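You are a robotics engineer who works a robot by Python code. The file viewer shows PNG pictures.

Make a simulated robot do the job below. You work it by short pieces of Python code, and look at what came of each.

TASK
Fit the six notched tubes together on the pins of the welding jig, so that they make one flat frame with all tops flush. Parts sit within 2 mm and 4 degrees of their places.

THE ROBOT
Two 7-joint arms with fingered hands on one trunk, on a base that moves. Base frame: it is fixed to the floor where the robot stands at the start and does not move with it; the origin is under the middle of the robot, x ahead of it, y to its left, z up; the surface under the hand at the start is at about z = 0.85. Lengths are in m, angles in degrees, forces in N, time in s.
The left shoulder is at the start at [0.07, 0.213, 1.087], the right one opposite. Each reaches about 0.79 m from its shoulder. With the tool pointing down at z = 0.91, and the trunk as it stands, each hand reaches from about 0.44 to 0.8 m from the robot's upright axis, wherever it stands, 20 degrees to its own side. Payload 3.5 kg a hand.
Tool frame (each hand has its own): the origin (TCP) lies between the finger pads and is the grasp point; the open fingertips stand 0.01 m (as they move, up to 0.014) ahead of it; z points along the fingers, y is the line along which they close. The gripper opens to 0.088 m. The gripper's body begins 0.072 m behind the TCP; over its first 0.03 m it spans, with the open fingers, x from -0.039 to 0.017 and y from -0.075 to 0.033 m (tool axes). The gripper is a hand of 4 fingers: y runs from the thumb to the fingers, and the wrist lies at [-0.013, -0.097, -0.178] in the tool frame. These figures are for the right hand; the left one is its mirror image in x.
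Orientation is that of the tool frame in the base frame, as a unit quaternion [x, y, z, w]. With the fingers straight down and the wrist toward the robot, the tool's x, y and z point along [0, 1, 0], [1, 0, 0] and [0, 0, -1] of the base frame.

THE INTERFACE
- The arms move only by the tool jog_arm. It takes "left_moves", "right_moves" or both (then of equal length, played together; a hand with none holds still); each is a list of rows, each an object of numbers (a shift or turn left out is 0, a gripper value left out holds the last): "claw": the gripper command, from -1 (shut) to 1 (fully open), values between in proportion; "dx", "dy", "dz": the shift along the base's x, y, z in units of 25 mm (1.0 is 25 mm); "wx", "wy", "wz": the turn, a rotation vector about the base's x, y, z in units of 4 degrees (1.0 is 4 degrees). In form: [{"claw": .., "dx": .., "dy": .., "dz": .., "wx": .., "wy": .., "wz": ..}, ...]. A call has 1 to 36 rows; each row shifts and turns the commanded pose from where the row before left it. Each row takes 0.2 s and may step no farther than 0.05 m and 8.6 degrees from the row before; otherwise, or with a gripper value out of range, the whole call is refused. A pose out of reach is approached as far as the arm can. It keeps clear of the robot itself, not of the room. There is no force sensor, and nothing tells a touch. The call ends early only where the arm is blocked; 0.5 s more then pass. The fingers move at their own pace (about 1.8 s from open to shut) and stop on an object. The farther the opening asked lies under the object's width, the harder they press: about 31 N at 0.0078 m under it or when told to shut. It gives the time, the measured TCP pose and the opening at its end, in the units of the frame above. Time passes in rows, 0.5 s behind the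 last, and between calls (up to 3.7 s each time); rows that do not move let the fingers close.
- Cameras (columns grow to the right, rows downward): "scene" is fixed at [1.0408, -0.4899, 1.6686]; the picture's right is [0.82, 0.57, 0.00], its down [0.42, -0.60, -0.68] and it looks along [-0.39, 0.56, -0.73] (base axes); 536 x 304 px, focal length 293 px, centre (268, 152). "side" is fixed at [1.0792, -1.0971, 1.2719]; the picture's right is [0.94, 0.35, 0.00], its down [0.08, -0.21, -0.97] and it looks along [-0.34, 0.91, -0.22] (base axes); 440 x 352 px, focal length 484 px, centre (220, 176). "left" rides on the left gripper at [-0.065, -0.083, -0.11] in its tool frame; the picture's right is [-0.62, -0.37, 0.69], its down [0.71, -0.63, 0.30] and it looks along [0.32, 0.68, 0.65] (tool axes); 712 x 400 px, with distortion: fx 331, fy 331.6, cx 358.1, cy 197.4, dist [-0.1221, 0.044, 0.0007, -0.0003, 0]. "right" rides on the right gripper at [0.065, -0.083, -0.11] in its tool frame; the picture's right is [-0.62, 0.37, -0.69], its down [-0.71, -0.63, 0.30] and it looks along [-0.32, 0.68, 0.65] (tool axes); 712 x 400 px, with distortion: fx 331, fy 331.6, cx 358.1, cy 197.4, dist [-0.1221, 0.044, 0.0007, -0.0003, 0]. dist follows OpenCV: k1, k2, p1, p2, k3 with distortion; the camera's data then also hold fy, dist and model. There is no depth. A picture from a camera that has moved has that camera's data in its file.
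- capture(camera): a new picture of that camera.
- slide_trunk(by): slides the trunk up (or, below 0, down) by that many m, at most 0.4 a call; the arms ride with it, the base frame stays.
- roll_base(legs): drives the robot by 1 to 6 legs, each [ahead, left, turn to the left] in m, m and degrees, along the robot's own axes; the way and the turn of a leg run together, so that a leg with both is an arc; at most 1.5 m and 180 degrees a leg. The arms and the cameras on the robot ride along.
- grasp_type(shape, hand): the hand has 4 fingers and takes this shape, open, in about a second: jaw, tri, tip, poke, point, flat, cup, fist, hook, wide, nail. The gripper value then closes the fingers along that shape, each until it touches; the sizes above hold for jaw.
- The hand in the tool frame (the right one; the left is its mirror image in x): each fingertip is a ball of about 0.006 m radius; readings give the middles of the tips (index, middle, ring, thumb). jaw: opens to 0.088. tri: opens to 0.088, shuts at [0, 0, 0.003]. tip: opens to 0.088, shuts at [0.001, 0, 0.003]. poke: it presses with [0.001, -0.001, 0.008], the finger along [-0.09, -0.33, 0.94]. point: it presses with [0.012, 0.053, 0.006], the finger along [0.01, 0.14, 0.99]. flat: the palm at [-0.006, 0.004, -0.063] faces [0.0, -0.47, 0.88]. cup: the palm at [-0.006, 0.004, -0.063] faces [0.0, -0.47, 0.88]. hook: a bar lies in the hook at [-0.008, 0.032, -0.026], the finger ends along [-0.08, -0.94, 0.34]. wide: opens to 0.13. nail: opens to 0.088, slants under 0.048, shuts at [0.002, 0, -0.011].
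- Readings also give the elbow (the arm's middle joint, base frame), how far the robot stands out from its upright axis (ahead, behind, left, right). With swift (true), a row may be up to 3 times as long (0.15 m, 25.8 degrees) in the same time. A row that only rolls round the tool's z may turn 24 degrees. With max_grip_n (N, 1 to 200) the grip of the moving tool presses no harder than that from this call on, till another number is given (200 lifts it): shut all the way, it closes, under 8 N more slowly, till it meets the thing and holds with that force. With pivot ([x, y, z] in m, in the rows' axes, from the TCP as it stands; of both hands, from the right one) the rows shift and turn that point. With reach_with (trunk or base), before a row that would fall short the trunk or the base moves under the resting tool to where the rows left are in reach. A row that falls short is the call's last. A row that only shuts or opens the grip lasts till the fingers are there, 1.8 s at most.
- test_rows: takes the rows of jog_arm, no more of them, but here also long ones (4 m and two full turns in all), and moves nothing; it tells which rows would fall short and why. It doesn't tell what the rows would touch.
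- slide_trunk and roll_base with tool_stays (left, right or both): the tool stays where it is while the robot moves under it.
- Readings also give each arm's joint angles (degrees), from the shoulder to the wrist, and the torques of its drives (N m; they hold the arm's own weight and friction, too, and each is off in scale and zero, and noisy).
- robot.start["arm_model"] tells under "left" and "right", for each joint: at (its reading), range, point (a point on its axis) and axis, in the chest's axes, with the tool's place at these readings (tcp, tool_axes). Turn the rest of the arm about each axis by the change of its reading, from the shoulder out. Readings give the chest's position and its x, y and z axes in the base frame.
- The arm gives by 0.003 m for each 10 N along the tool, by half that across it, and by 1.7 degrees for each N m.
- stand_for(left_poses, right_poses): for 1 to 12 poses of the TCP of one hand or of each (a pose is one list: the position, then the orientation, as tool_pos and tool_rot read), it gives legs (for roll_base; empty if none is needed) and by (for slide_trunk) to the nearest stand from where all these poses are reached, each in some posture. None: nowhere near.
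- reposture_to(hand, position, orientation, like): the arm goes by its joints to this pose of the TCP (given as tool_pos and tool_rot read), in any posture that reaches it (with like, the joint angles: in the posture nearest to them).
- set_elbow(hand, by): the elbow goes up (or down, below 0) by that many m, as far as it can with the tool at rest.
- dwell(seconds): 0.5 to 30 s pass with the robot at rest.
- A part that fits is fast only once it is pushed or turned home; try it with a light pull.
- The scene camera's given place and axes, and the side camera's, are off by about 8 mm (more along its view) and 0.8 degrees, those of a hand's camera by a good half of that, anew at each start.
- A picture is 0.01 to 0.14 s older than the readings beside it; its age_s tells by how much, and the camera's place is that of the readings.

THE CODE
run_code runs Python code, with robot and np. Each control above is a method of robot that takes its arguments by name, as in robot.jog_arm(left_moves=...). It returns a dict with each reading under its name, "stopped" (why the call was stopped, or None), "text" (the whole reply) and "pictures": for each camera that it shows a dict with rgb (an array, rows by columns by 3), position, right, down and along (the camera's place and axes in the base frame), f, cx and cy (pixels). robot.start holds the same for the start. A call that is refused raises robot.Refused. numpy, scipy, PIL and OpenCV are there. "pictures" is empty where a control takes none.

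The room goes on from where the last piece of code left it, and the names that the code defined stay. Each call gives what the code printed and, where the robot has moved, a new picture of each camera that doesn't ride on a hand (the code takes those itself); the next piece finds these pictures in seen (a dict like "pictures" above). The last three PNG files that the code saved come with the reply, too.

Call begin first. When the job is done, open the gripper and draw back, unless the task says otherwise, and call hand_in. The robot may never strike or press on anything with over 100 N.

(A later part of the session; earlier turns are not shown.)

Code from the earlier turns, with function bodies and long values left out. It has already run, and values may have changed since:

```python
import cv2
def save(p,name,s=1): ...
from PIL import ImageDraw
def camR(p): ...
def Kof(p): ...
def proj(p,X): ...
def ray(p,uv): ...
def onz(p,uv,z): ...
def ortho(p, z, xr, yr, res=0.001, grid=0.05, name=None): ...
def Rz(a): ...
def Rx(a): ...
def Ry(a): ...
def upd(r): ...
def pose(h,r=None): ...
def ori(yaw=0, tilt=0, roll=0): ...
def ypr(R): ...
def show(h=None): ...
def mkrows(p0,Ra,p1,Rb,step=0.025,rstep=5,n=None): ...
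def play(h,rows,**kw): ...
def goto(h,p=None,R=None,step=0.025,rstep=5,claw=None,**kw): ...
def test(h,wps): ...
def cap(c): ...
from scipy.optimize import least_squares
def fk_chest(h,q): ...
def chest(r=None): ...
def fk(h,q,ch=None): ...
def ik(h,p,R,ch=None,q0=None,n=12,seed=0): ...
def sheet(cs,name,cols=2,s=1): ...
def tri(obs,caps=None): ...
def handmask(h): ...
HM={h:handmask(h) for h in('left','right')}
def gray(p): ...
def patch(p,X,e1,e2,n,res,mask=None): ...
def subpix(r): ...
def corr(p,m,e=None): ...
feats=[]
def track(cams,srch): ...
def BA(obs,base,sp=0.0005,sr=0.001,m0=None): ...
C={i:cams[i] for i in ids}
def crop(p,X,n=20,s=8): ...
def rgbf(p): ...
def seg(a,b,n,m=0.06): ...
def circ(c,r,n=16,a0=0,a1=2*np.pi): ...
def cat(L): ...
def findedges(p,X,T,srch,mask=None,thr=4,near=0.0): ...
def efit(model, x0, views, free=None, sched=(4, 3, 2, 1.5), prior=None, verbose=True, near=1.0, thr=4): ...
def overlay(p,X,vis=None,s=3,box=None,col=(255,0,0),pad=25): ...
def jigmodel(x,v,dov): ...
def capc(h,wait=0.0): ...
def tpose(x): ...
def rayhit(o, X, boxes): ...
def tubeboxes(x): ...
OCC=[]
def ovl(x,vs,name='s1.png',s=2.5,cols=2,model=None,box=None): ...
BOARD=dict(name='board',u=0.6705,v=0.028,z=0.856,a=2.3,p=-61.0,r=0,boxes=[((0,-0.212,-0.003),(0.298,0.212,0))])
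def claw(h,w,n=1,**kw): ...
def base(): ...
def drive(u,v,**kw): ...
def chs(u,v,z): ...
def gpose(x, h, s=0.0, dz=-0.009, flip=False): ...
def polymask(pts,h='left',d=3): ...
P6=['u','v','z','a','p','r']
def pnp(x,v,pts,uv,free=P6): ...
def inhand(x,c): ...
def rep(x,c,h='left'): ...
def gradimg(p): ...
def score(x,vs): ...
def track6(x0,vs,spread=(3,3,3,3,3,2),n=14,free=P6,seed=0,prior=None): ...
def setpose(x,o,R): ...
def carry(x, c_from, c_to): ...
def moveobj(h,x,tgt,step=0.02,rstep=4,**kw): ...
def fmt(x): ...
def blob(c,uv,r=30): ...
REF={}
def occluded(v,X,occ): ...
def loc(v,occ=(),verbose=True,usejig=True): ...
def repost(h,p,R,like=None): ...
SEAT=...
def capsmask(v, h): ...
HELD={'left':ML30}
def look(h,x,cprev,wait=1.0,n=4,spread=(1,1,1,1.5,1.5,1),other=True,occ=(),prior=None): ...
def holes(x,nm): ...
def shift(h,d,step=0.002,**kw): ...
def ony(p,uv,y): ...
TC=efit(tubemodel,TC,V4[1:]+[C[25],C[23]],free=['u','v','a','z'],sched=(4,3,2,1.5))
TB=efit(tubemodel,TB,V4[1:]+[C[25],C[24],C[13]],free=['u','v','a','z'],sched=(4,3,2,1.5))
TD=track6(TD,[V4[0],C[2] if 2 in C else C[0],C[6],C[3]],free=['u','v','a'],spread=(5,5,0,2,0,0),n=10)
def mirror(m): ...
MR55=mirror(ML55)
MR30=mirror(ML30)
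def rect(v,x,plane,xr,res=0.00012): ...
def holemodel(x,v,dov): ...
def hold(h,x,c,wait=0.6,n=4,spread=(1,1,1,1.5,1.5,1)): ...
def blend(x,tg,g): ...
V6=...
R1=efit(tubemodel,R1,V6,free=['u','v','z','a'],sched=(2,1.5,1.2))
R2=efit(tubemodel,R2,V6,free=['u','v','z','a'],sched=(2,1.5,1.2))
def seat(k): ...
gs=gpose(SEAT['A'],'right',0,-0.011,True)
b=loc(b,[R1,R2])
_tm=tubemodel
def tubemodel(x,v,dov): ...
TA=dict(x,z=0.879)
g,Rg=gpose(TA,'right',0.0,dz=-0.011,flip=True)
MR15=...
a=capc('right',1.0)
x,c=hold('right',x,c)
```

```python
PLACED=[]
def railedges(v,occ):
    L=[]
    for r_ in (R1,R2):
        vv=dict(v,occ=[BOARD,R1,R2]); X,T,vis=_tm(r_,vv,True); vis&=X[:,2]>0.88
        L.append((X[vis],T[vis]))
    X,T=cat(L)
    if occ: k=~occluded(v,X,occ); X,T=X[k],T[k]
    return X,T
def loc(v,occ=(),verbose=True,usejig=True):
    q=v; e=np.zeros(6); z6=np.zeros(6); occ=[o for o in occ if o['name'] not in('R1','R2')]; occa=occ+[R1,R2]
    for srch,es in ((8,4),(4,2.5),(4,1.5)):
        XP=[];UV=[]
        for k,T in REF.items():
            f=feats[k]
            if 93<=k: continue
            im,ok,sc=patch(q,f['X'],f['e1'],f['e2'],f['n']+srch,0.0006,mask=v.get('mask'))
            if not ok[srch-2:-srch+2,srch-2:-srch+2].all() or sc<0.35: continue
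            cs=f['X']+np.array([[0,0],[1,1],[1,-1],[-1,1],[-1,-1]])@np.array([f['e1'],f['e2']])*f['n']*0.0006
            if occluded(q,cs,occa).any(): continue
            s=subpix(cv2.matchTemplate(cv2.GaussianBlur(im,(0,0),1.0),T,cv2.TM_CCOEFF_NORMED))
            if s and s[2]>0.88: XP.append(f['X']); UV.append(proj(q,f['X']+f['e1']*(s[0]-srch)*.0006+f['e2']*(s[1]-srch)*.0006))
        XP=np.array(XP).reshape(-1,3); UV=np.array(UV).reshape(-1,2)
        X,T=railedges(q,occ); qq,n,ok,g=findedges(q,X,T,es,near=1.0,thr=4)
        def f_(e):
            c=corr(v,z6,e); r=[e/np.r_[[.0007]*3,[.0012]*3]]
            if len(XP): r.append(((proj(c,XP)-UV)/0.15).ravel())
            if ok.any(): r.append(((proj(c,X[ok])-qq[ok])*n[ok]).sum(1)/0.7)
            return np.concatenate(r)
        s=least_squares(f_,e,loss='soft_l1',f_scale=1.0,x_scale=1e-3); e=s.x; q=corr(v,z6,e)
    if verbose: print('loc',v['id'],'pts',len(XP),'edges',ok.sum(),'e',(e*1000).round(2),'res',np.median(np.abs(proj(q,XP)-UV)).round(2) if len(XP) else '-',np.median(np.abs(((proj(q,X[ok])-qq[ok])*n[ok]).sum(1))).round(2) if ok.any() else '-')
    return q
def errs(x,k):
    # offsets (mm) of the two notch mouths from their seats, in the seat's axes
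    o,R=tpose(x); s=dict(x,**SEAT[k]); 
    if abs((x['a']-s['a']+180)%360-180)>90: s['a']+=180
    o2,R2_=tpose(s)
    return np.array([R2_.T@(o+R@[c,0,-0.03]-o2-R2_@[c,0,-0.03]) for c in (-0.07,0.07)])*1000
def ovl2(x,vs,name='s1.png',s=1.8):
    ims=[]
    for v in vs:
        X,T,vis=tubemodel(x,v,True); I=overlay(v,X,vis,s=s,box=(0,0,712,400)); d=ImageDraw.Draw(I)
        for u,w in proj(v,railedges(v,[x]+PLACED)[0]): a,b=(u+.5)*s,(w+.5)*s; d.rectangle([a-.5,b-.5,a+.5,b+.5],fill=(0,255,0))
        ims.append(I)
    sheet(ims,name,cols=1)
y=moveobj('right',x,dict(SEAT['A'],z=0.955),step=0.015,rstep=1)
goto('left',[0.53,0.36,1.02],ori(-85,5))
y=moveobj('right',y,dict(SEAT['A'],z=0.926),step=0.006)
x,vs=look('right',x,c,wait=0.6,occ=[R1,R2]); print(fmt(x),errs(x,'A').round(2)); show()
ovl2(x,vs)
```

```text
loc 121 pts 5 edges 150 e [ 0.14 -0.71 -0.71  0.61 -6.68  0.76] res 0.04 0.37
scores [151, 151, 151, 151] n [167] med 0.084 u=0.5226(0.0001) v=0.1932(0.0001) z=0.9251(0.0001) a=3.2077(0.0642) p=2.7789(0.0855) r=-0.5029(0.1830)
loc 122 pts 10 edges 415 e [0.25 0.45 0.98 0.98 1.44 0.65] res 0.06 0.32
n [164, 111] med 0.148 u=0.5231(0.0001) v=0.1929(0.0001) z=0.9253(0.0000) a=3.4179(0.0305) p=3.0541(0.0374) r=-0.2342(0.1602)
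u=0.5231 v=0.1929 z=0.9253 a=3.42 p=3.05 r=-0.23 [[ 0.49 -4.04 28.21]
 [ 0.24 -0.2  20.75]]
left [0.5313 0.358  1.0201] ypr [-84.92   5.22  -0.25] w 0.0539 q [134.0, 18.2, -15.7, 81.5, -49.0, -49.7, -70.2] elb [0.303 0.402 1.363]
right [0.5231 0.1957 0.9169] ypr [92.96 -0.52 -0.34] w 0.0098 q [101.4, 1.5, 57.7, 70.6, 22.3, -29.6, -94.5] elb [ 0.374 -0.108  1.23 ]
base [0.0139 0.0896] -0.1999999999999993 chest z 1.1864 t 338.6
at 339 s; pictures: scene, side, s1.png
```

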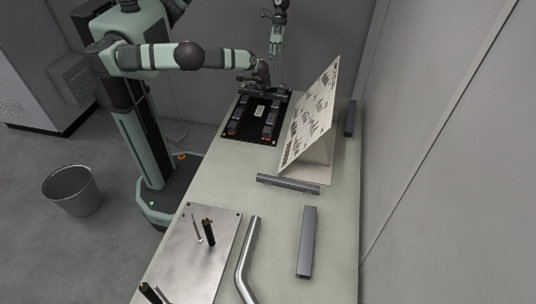

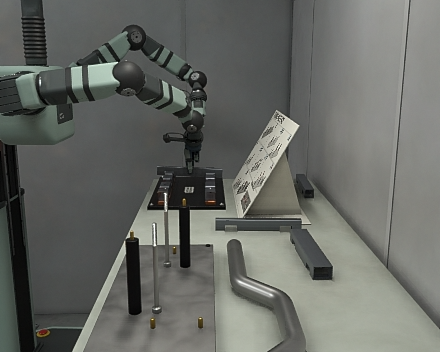

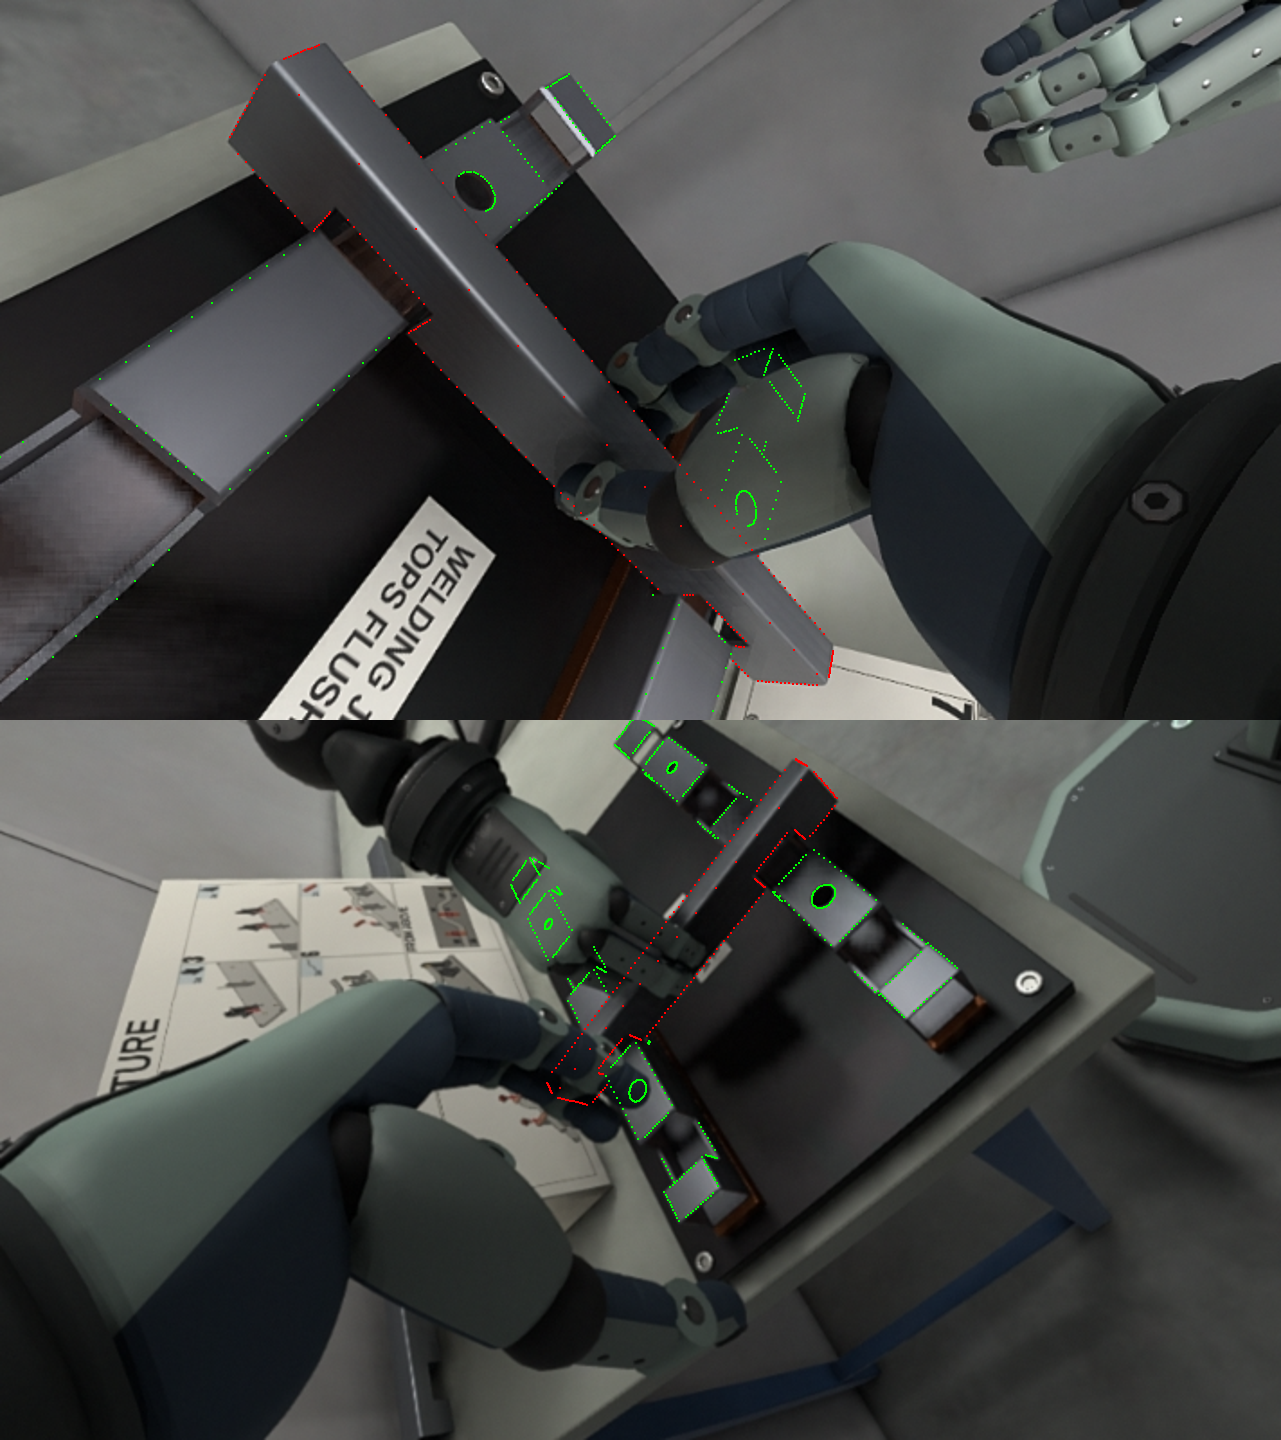

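```python
shift('right',[0,0,0.012],0.003)
goto('left',[0.55,0.36,1.02],ori(-75,5))
x,vs=look('right',x,vs[0],wait=0.5,occ=[R1,R2],spread=(1,1,1,1.5,2,1)); print(fmt(x),errs(x,'A').round(2))
y=moveobj('right',x,dict(SEAT['A'],z=0.935),step=0.003,rstep=0.7)
x,vs=look('right',x,vs[0],wait=0.5,occ=[R1,R2],n=3); print(fmt(x),errs(x,'A').round(2))
ovl2(x,vs)
```

```text
loc 123 pts 5 edges 145 e [-0.48  0.49 -1.39  5.06  0.83  2.93] res 0.11 0.44
scores [165, 165, 165, 165] n [176] med 0.104 u=0.5231(0.0001) v=0.1932(0.0001) z=0.9363(0.0001) a=2.2314(0.0528) p=-0.7722(0.0703) r=-1.1303(0.1721)
loc 124 pts 35 edges 381 e [-0.8  -0.2   0.73 -0.07  0.66  0.66] res 0.06 0.3
n [180, 133] med 0.231 u=0.5233(0.0001) v=0.1929(0.0001) z=0.9366(0.0001) a=2.3116(0.0376) p=-0.6718(0.0540) r=-0.8064(0.1759)
u=0.5233 v=0.1929 z=0.9366 a=2.31 p=-0.67 r=-0.81 [[ 2.58 -3.03 34.9 ]
 [ 2.57 -1.88 36.54]]
loc 125 pts 4 edges 156 e [ 0.63 -0.3  -0.22  4.98  0.69  1.96] res 0.09 0.48
scores [165, 165, 164] n [172] med 0.094 u=0.5208(0.0001) v=0.1956(0.0001) z=0.9347(0.0001) a=1.7298(0.0501) p=-0.8363(0.0670) r=-0.3762(0.1613)
loc 126 pts 35 edges 385 e [-0.81 -0.31  0.7  -0.03  0.52  0.72] res 0.05 0.29
n [174, 138] med 0.215 u=0.5211(0.0001) v=0.1952(0.0001) z=0.9351(0.0001) a=1.8605(0.0328) p=-0.6595(0.0435) r=-0.0442(0.1713)
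u=0.5211 v=0.1952 z=0.9351 a=1.86 p=-0.66 r=-0.04 [[ 0.42  0.38 33.36]
 [ 0.41  0.42 34.98]]
at 342 s; pictures: scene, side, s1.png
```

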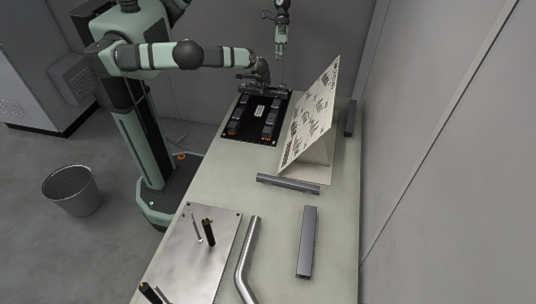

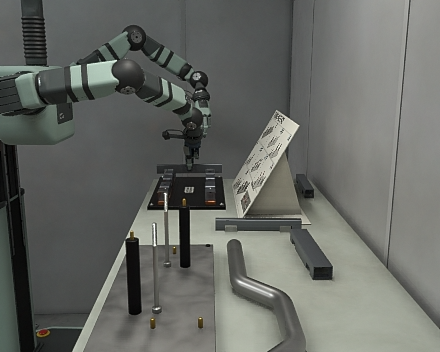

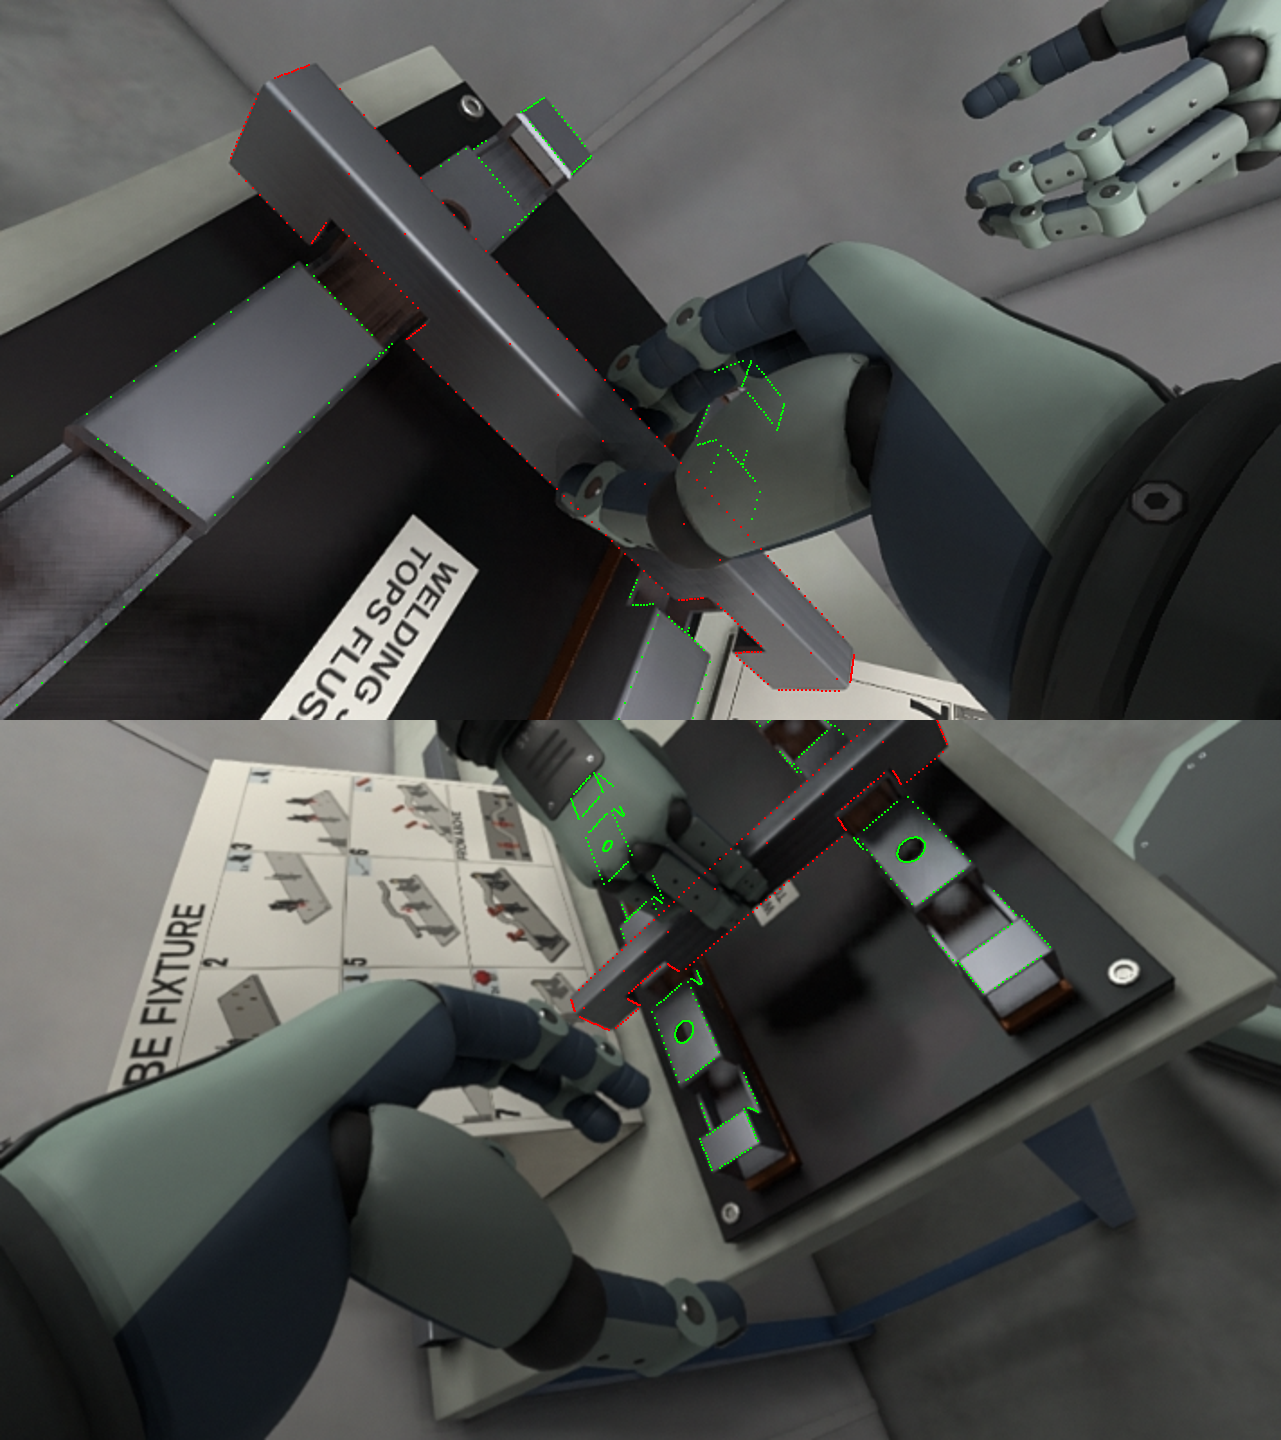

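```python
def stepto(h,k,x,vs,z,gain=0.7,step=0.002):
    s=dict(SEAT[k])
    if abs((x['a']-s['a']+180)%360-180)>90: s['a']+=180
    s['a']=x['a']+((s['a']-x['a']+180)%360-180)
    tg=blend(x,s,gain); tg['z']=x['z']
    o,R=tpose(x); o2,R2_=tpose(dict(x,**tg)); D=R2_@R.T; p,Rt=pose(h); p2=o2+D@(p-o)
    rows=mkrows(p,Rt,p2,D@Rt,step=0.002,rstep=0.7)+mkrows(p2,Rt,p2+[0,0,z-x['z']],Rt,step=step)
    play(h,rows)
    x,vs=look(h,x,vs[0],wait=0.5,occ=[R1,R2]+PLACED,n=4,spread=(0.7,0.7,1.5,1,1.5,1)); print('>>',fmt(x),errs(x,k).round(2).tolist())
    return x,vs
x,vs=stepto('right','A',x,vs,0.9195)
e=errs(x,'A')
if np.abs(e[:,:2]).max()<1.0 and abs(x['z']-0.9195)<0.0015:
    x,vs=stepto('right','A',x,vs,0.909,step=0.0015)
ovl2(x,vs,s=1.5)
```

```text
loc 127 pts 4 edges 176 e [ 0.54 -0.26  0.62  1.03 -3.25  0.76] res 0.09 0.23
scores [149, 149, 149, 149] n [151] med 0.076 u=0.5206(0.0001) v=0.1953(0.0001) z=0.9198(0.0001) a=1.7764(0.0579) p=-0.3665(0.0780) r=-0.8370(0.1732)
loc 128 pts 35 edges 347 e [-0.85 -0.27  0.75  0.03  0.7   0.74] res 0.05 0.32
n [156, 117] med 0.108 u=0.5209(0.0001) v=0.1951(0.0001) z=0.9201(0.0000) a=1.9374(0.0284) p=-0.1531(0.0370) r=-0.6502(0.1542)
>> u=0.5209 v=0.1951 z=0.9201 a=1.94 p=-0.15 r=-0.65 [[-0.06, -0.17, 19.0], [-0.06, 0.06, 19.38]]
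loc 129 pts 4 edges 177 e [ 0.54 -0.34 -0.38  1.57 -3.77  1.68] res 0.15 0.26
scores [125, 125, 125, 125] n [125] med 0.051 u=0.5208(0.0002) v=0.1950(0.0002) z=0.9090(0.0002) a=1.8952(0.1157) p=-0.8744(0.1504) r=-0.3171(0.2249)
loc 130 pts 35 edges 349 e [-0.34  0.3   1.63  0.94 -0.27  0.73] res 0.05 0.29
n [126, 114] med 0.112 u=0.5208(0.0001) v=0.1950(0.0001) z=0.9090(0.0000) a=1.9092(0.0321) p=-0.8599(0.0389) r=-0.3007(0.1603)
>> u=0.5208 v=0.1950 z=0.9090 a=1.91 p=-0.86 r=-0.30 [[0.21, -0.05, 7.01], [0.19, 0.12, 9.11]]
at 348 s; pictures: scene, side, s1.png
```

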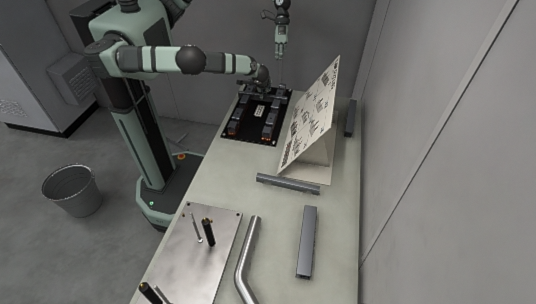

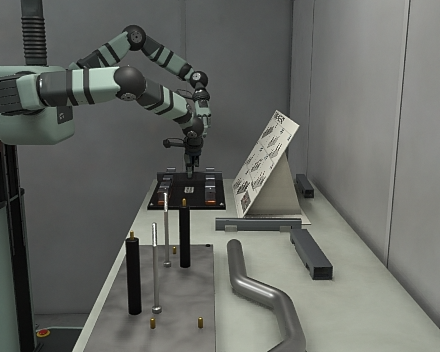

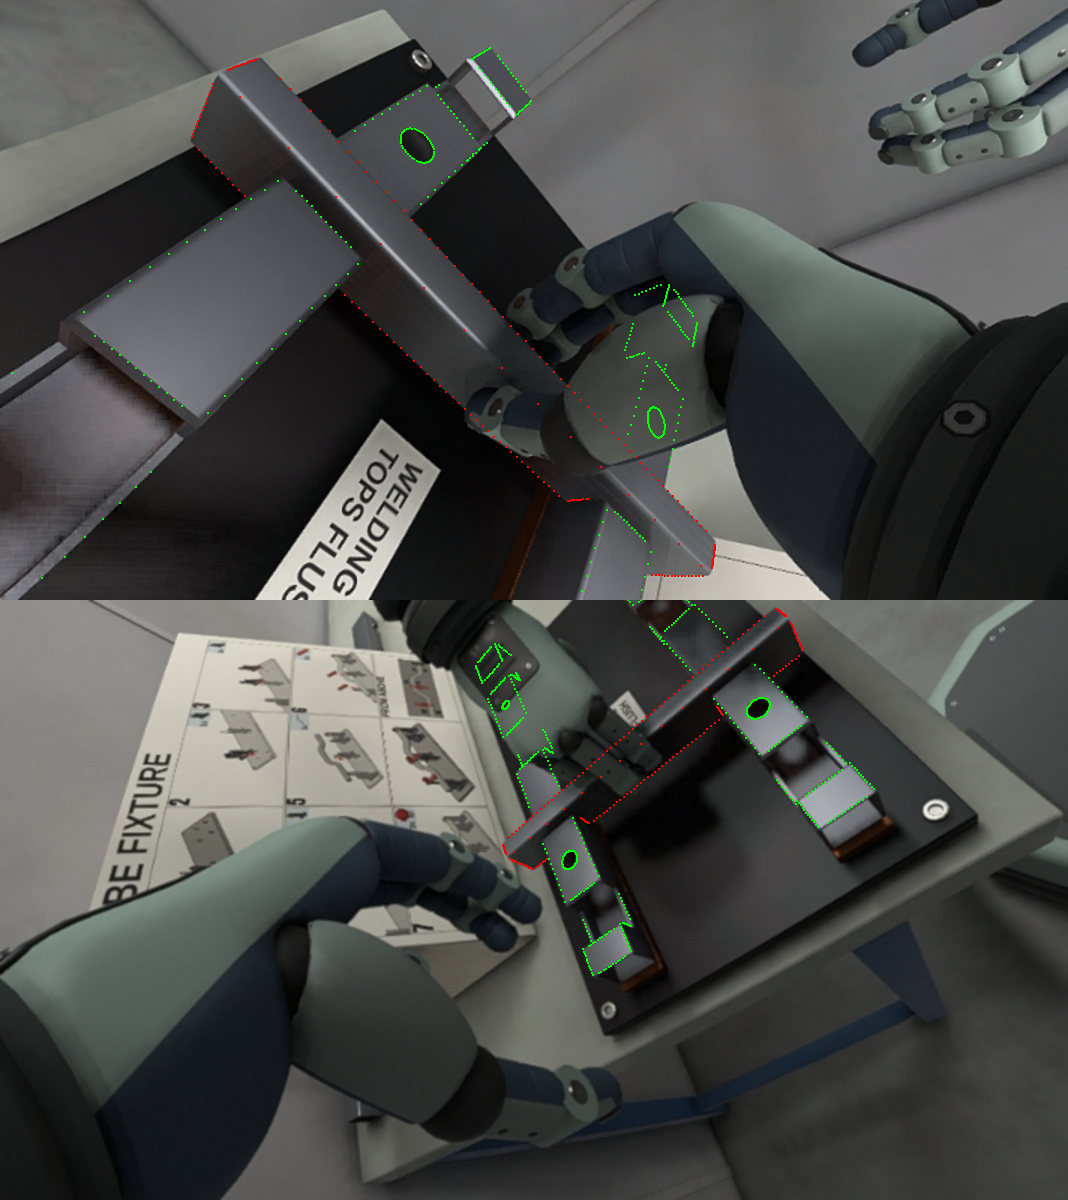

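```python
def finish(h,k,x,vs,over=0.002):
    shift(h,[0,0,0.9009-x['z']-over],0.0015)
    x,vs=look(h,dict(x,z=x['z']+over/2,p=0,r=0),vs[0],wait=0.5,occ=[R1,R2]+PLACED,n=4,spread=(0.7,0.7,1.5,1,1.5,1)); e=errs(x,k); print('>>',fmt(x),e.round(2).tolist())
    return x,vs,np.abs(e[:,2]).max()<1.0
x,vs,ok=finish('right','A',x,vs)
if ok:
    claw('right',x['W']+0.02,1); shift('right',[0,0,0.06],0.012)
    goto('right',[0.52,0.08,1.0],ori(80,10))
    a=capc('right',0.5); a['mask']=MR55|MR30; b=capc('left'); b['mask']=HM['left']|capsmask(b,'right')
    vs=[loc(a,[x]),loc(b,[x])]
    TA=efit(tubemodel,x,vs,free=P6,sched=(2,1.5,1.2)); x=TA; print(errs(TA,'A').round(2)); PLACED.append(TA)
ovl2(x,vs,s=1.5)
```

```text
loc 131 pts 3 edges 205 e [ 0.97 -0.91 -0.17  1.37  1.64  4.97] res 0.1 0.49
scores [118, 118, 118, 118] n [132] med 0.089 u=0.5222(0.0001) v=0.1946(0.0001) z=0.9008(0.0001) a=2.5247(0.0625) p=0.5064(0.0792) r=0.2474(0.2077)
loc 132 pts 35 edges 363 e [-0.52  0.17  1.32  0.6  -0.83  1.05] res 0.05 0.31
n [126, 114] med 0.132 u=0.5217(0.0000) v=0.1949(0.0001) z=0.9004(0.0000) a=2.2123(0.0387) p=0.1387(0.0371) r=-0.0896(0.1600)
>> u=0.5217 v=0.1949 z=0.9004 a=2.21 p=0.14 r=-0.09 [[0.54, -0.47, -0.29], [0.54, 0.43, -0.63]]
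loc 133 pts 9 edges 481 e [ 1.43 -1.38  0.31  0.97  0.71  1.43] res 0.07 0.22
loc 134 pts 39 edges 567 e [-0.6   0.24  1.28  0.5  -0.78  1.09] res 0.05 0.32
n [137, 143] med 0.12 u=0.5215(0.0001) v=0.1946(0.0001) z=0.9007(0.0001) a=2.0097(0.0529) p=-0.0260(0.0694) r=-0.0192(0.2680)
[[ 0.49 -0.42 -0.24]
 [ 0.49 -0.01 -0.17]]
at 355 s; pictures: scene, side, s1.png
```

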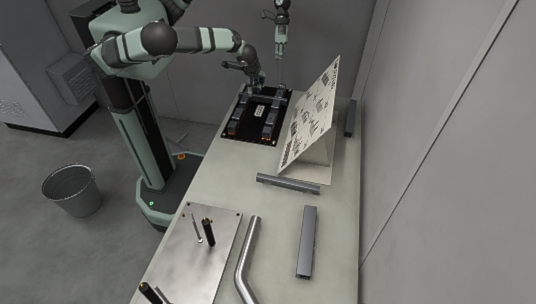

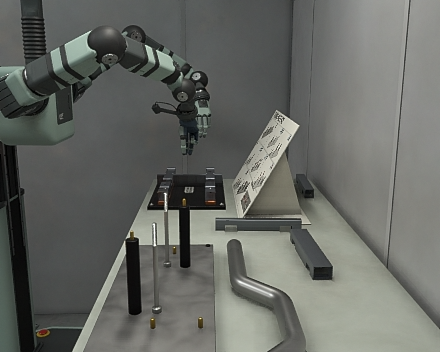

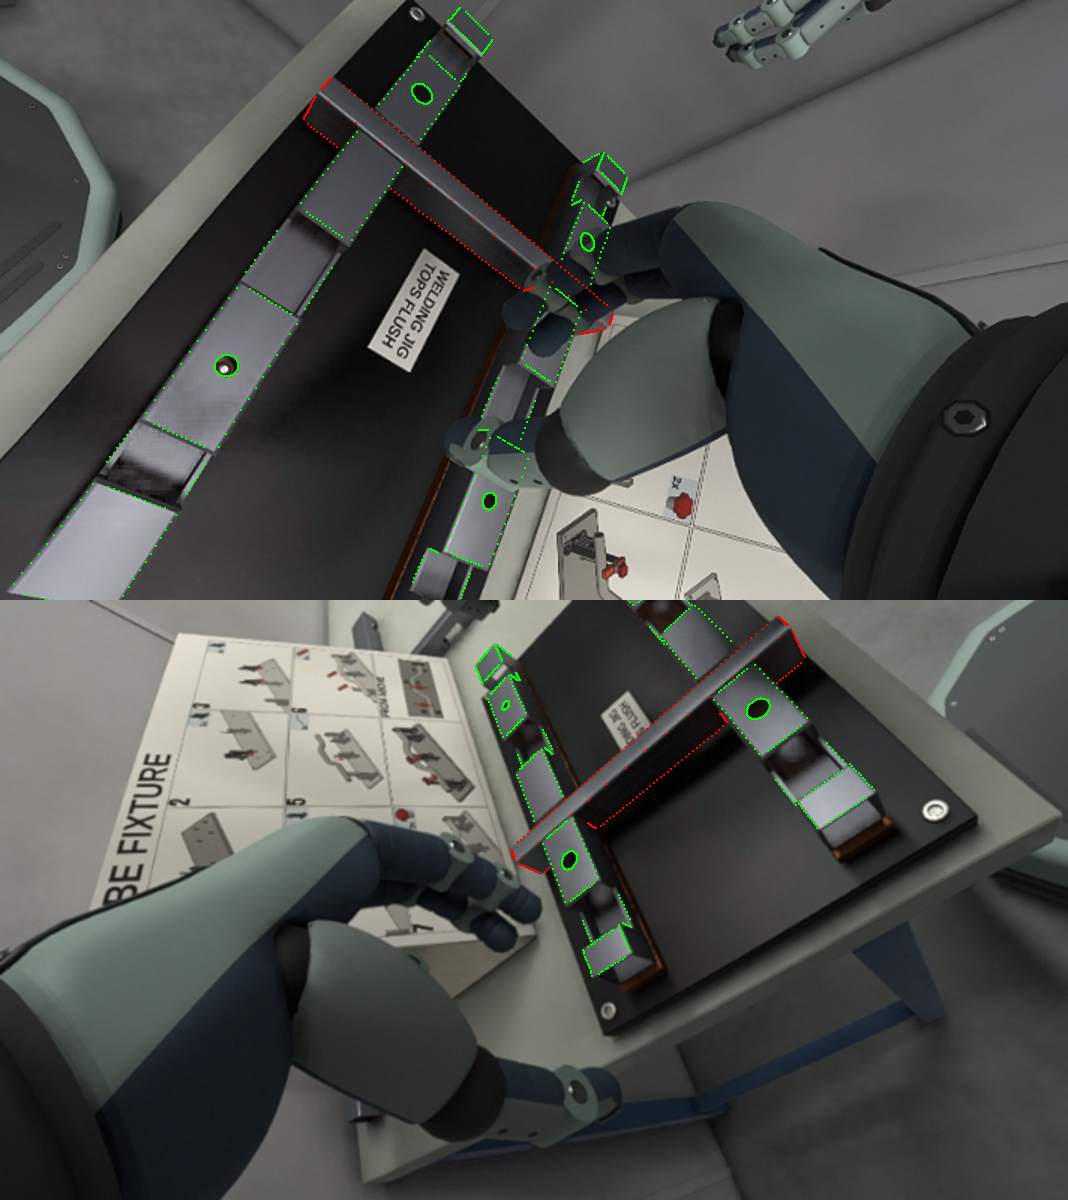

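```python
goto('right',[0.50,-0.05,1.02],ori(85,5)); goto('left',[0.50,0.37,1.05],ori(-75,5))
drive(0.06,-0.08); show()
g,Rg=gpose(TB,'right',-0.097,dz=-0.011,flip=True)
print(test('right',[(g+[0,0,0.09],Rg),(g,Rg),(g+[-0.15,0,0],Rg)])[:100])
goto('right',g+[0,0,0.09],Rg,claw=0.040/0.044-1); a=capc('right',0.5); a['mask']=MR55|MR30; a=loc(a,PLACED)
goto('right',g+[0,0,0.04],Rg,step=0.012); b=capc('right',0.5); b['mask']=MR55|MR30; b=loc(b,PLACED); show('right')
x=efit(tubemodel,TB,[a,b,C[25],C[83]],free=['u','v','a'],sched=(4,3,2,1.5))
ovl(x,[a,b],'s1.png',s=1.5,cols=1,box=(0,0,712,400))
```

```text
left [0.5467 0.1991 1.0491] ypr [-74.94   4.64   0.14] w 0.0539 q [145.0, 17.1, -22.4, 94.0, -46.8, -44.6, -68.2] elb [0.313 0.23  1.398]
right [ 0.546  -0.2209  1.02  ] ypr [84.83  5.32 -0.  ] w 0.0353 q [127.4, 37.6, 48.9, 99.4, 34.1, -36.9, -100.5] elb [ 0.335 -0.46   1.321]
base [ 0.0602 -0.0805] -0.3000000000000007 chest z 1.1842 t 360.5
every row is in reach
right fingertips at the last pose, as now bent (base frame): [[0.511, -0.02, 0
loc 135 pts 20 edges 308 e [-0.15 -1.05 -1.81  1.57 -0.56 -0.7 ] res 0.08 0.28
loc 136 pts 27 edges 181 e [-0.3  -1.07 -1.01  2.71 -0.21  1.29] res 0.07 0.18
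right [ 0.6284 -0.2185  0.9071] ypr [88.64 -0.02  0.11] w 0.0388 q [104.8, 26.4, 45.1, 69.5, 19.2, -45.6, -110.5] elb [ 0.399 -0.408  1.233]
base [ 0.0602 -0.0805] -0.3000000000000007 chest z 1.1854 t 364.4
n [112, 77, 238, 99] med 0.372 u=0.7272(0.0001) v=-0.2192(0.0000) a=-0.7690(0.0262)
at 364 s; pictures: scene, side, s1.png
```

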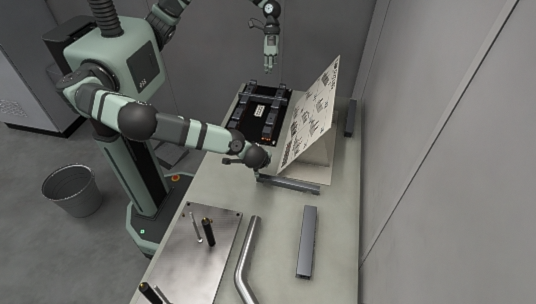

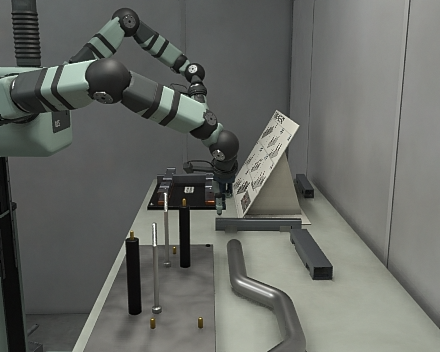

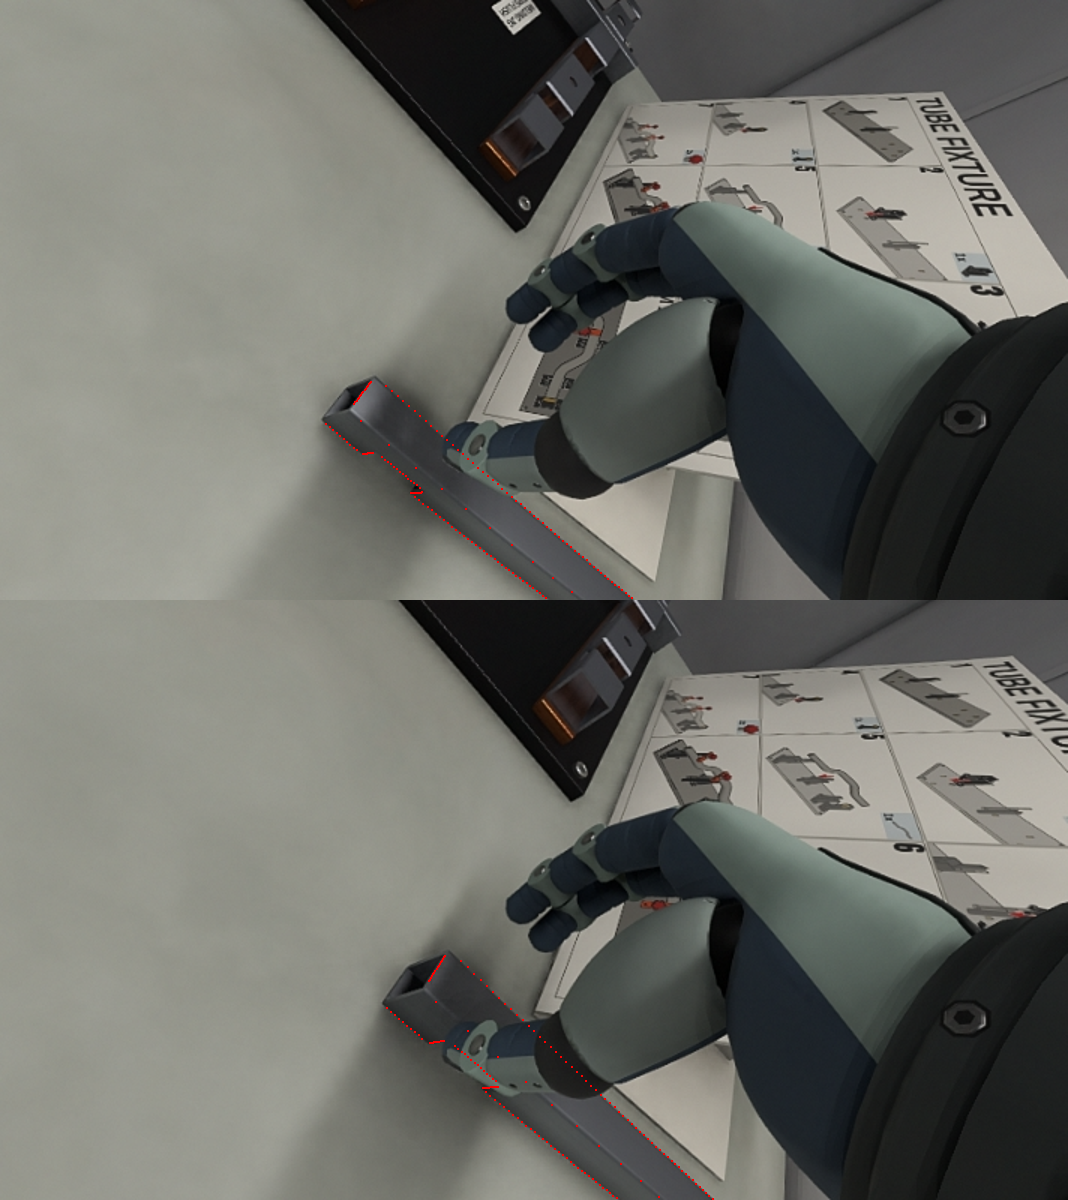

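```python
TB=x
g,Rg=gpose(TB,'right',-0.096,dz=-0.007,flip=True)
goto('right',g,Rg,step=0.008); claw('right',0,1,max_grip_n=9); upd(robot.dwell(seconds=0.5)); show('right')
shift('right',[-0.14,0,0.0005],0.008); show('right')
claw('right',0.042,1); shift('right',[0,0,0.045],0.012)
TB['u']-=0.14
g,Rg=gpose(TB,'right',0.0,dz=-0.011,flip=True)
goto('right',g+[0,0,0.05],Rg,step=0.015); b=capc('right',0.5); b['mask']=MR55|MR30; b=loc(b,PLACED)
x=track6(TB,[b],free=['u','v','a'],spread=(3,3,0,2,0,0),n=6)
ovl(x,[b],'s1.png',s=1.5,cols=1,box=(0,0,712,400))
```

```text
right [ 0.6308 -0.2174  0.8727] ypr [89.23 -0.17 -0.38] w 0.0135 q [99.7, 24.7, 44.3, 65.4, 16.0, -45.1, -111.8] elb [ 0.406 -0.4    1.21 ]
base [ 0.0602 -0.0805] -0.3000000000000007 chest z 1.1854 t 368.0
right [ 0.4906 -0.2177  0.8727] ypr [89.11 -0.17 -0.38] w 0.0134 q [108.2, 44.0, 44.1, 107.7, 20.9, -19.6, -113.2] elb [ 0.351 -0.487  1.239]
base [ 0.0601 -0.0805] -0.3000000000000007 chest z 1.1881 t 372.6
goto err [-0.0009  0.0005 -0.0031] 0.4845695076649126
loc 137 pts 17 edges 329 e [ 1.2  -1.02 -0.97  1.78 -0.98  0.93] res 0.1 0.27
scores [159, 159, 159, 159, 159, 159] n [181] med 0.096 u=0.5879(0.0000) v=-0.2211(0.0000) a=-1.0641(0.0278)
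at 378 s; pictures: scene, side, s1.png
```

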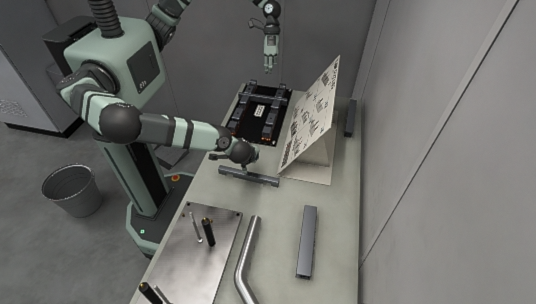

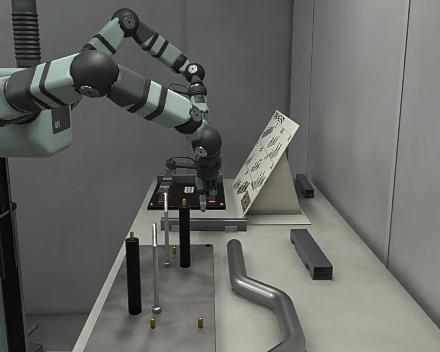

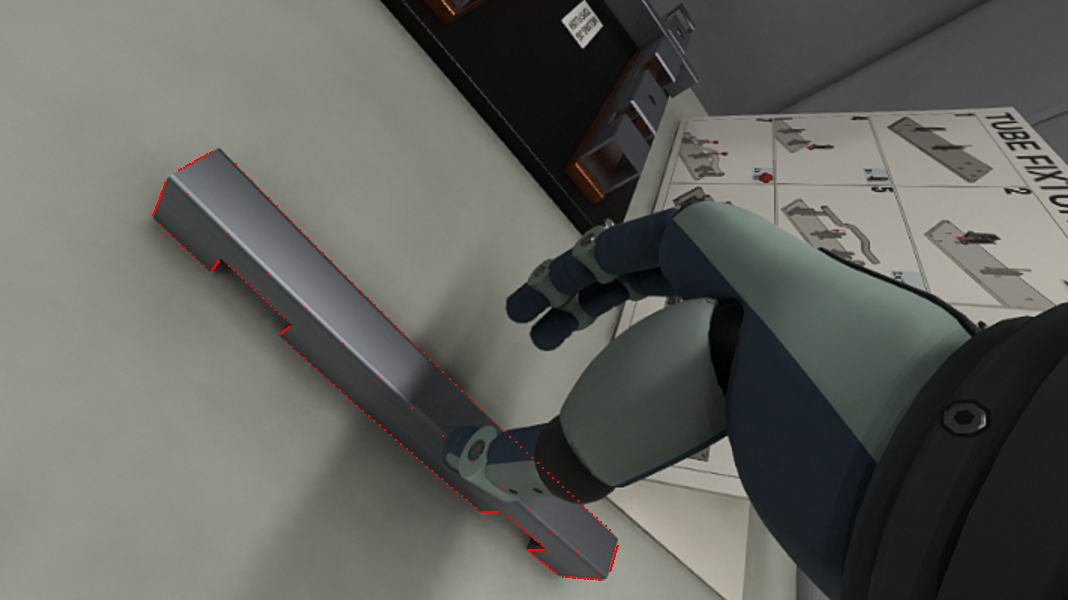

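```python
TB=x
def pick(h,x,flip,F=10,dz=-0.012,s=0.0):
    g,Rg=gpose(x,h,s,dz=dz,flip=flip)
    goto(h,g+[0,0,0.022],Rg,step=0.01); goto(h,g,Rg,step=0.007)
    claw(h,0,1,max_grip_n=F)
    a=capc(h,1.0); a['mask']=HELD[h]
    x=track6(x,[a],n=4,spread=(1,1,0.5,1,0.5,0.5)); rep(x,a,h)
    shift(h,[0,0,0.02],0.004); return hold(h,x,a,n=6,spread=(1,1,1,2,2,2))
HELD['right']=MR15|MR30
x,c=pick('right',TB,True)
if abs(x['p'])<4 and x['z']>0.892:
    y=moveobj('right',x,dict(z=0.955,u=0.55),step=0.012)
    goto('left',[0.55,0.18,1.03],ori(-75,5))
    y=moveobj('right',y,dict(SEAT['B'],z=0.955),step=0.015,rstep=1)
    y=moveobj('right',y,dict(SEAT['B'],z=0.940),step=0.006)
    x,vs=look('right',x,c,wait=0.6,occ=[R1,R2]+PLACED); print(fmt(x),errs(x,'B').round(2)); show()
    x,vs=stepto('right','B',x,vs,0.935,gain=0.9)
    ovl2(x,vs,s=1.5)
```

```text
scores [174, 174, 173, 173] n [187] med 0.067 u=0.5856(0.0001) v=-0.2219(0.0001) z=0.8787(0.0001) a=-1.0433(0.0412) p=0.0910(0.0590) r=-0.0370(0.1757)
   inhand [  3.3863  -0.4838 -12.7872] -179.92927842017673 w 0.0144 [[0.0069, 0.0117, 0.0037], [-0.0072, 0.0125, 0.0026], [-0.021, -0.0037, -0.0552], [-0.0003, -0.0144, 0.0016]]
scores [153, 153, 153, 153, 153, 153] n [167] med 0.108 u=0.5863(0.0001) v=-0.2221(0.0001) z=0.8973(0.0001) a=-1.9304(0.0567) p=0.1547(0.0749) r=-0.4064(0.2193)
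   inhand [ 2.4141 -0.2787 -9.5579] -180.81637766054496 w 0.0144 [[0.0069, 0.0117, 0.0037], [-0.0073, 0.0121, 0.0034], [-0.021, -0.0037, -0.0552], [-0.0003, -0.0144, 0.0016]]
loc 140 pts 6 edges 351 e [0.46 0.01 0.39 2.72 0.94 1.49] res 0.06 0.2
scores [164, 164, 164, 116] n [175] med 0.115 u=0.5278(0.0001) v=0.0139(0.0001) z=0.9405(0.0001) a=1.8982(0.0409) p=-0.0893(0.0575) r=0.9885(0.1840)
loc 141 pts 21 edges 494 e [-0.21  0.15  0.83 -0.43  0.28 -0.11] res 0.05 0.32
n [175, 152] med 0.17 u=0.5278(0.0000) v=0.0136(0.0001) z=0.9408(0.0000) a=1.9476(0.0259) p=-0.0092(0.0340) r=1.2848(0.1715)
u=0.5278 v=0.0136 z=0.9408 a=1.95 p=-0.01 r=1.28 [[ 0.9  -0.37 39.94]
 [ 0.9  -0.11 39.96]]
left [0.5515 0.1816 1.0316] ypr [-75.05   5.18  -0.05] w 0.0539 q [142.8, 14.8, -20.4, 95.1, -45.6, -41.0, -67.9] elb [0.324 0.214 1.391]
right [0.5294 0.0142 0.9285] ypr [92.85 -0.43 -0.2 ] w 0.0141 q [105.7, 7.1, 59.9, 85.4, 23.4, -22.4, -90.7] elb [ 0.418 -0.306  1.249]
base [ 0.0602 -0.0805] -0.3000000000000007 chest z 1.182 t 393.6
loc 142 pts 7 edges 320 e [-0.4  -0.35  0.32 -0.69 -4.01 -2.24] res 0.1 0.3
scores [157, 157, 157, 135] n [164] med 0.096 u=0.5257(0.0001) v=0.0143(0.0001) z=0.9353(0.0001) a=2.2415(0.0377) p=-0.1430(0.0574) r=-0.7394(0.1958)
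loc 143 pts 21 edges 484 e [-0.17  0.15  0.88 -0.51  0.47 -0.14] res 0.05 0.35
n [163, 134] med 0.253 u=0.5261(0.0001) v=0.0144(0.0001) z=0.9352(0.0001) a=2.4087(0.0332) p=0.1062(0.0508) r=-0.9257(0.1873)
>> u=0.5261 v=0.0144 z=0.9352 a=2.41 p=0.11 r=-0.93 [[-0.9, -1.24, 34.43], [-0.91, 0.15, 34.17]]
at 395 s; pictures: scene, side, s1.png
```

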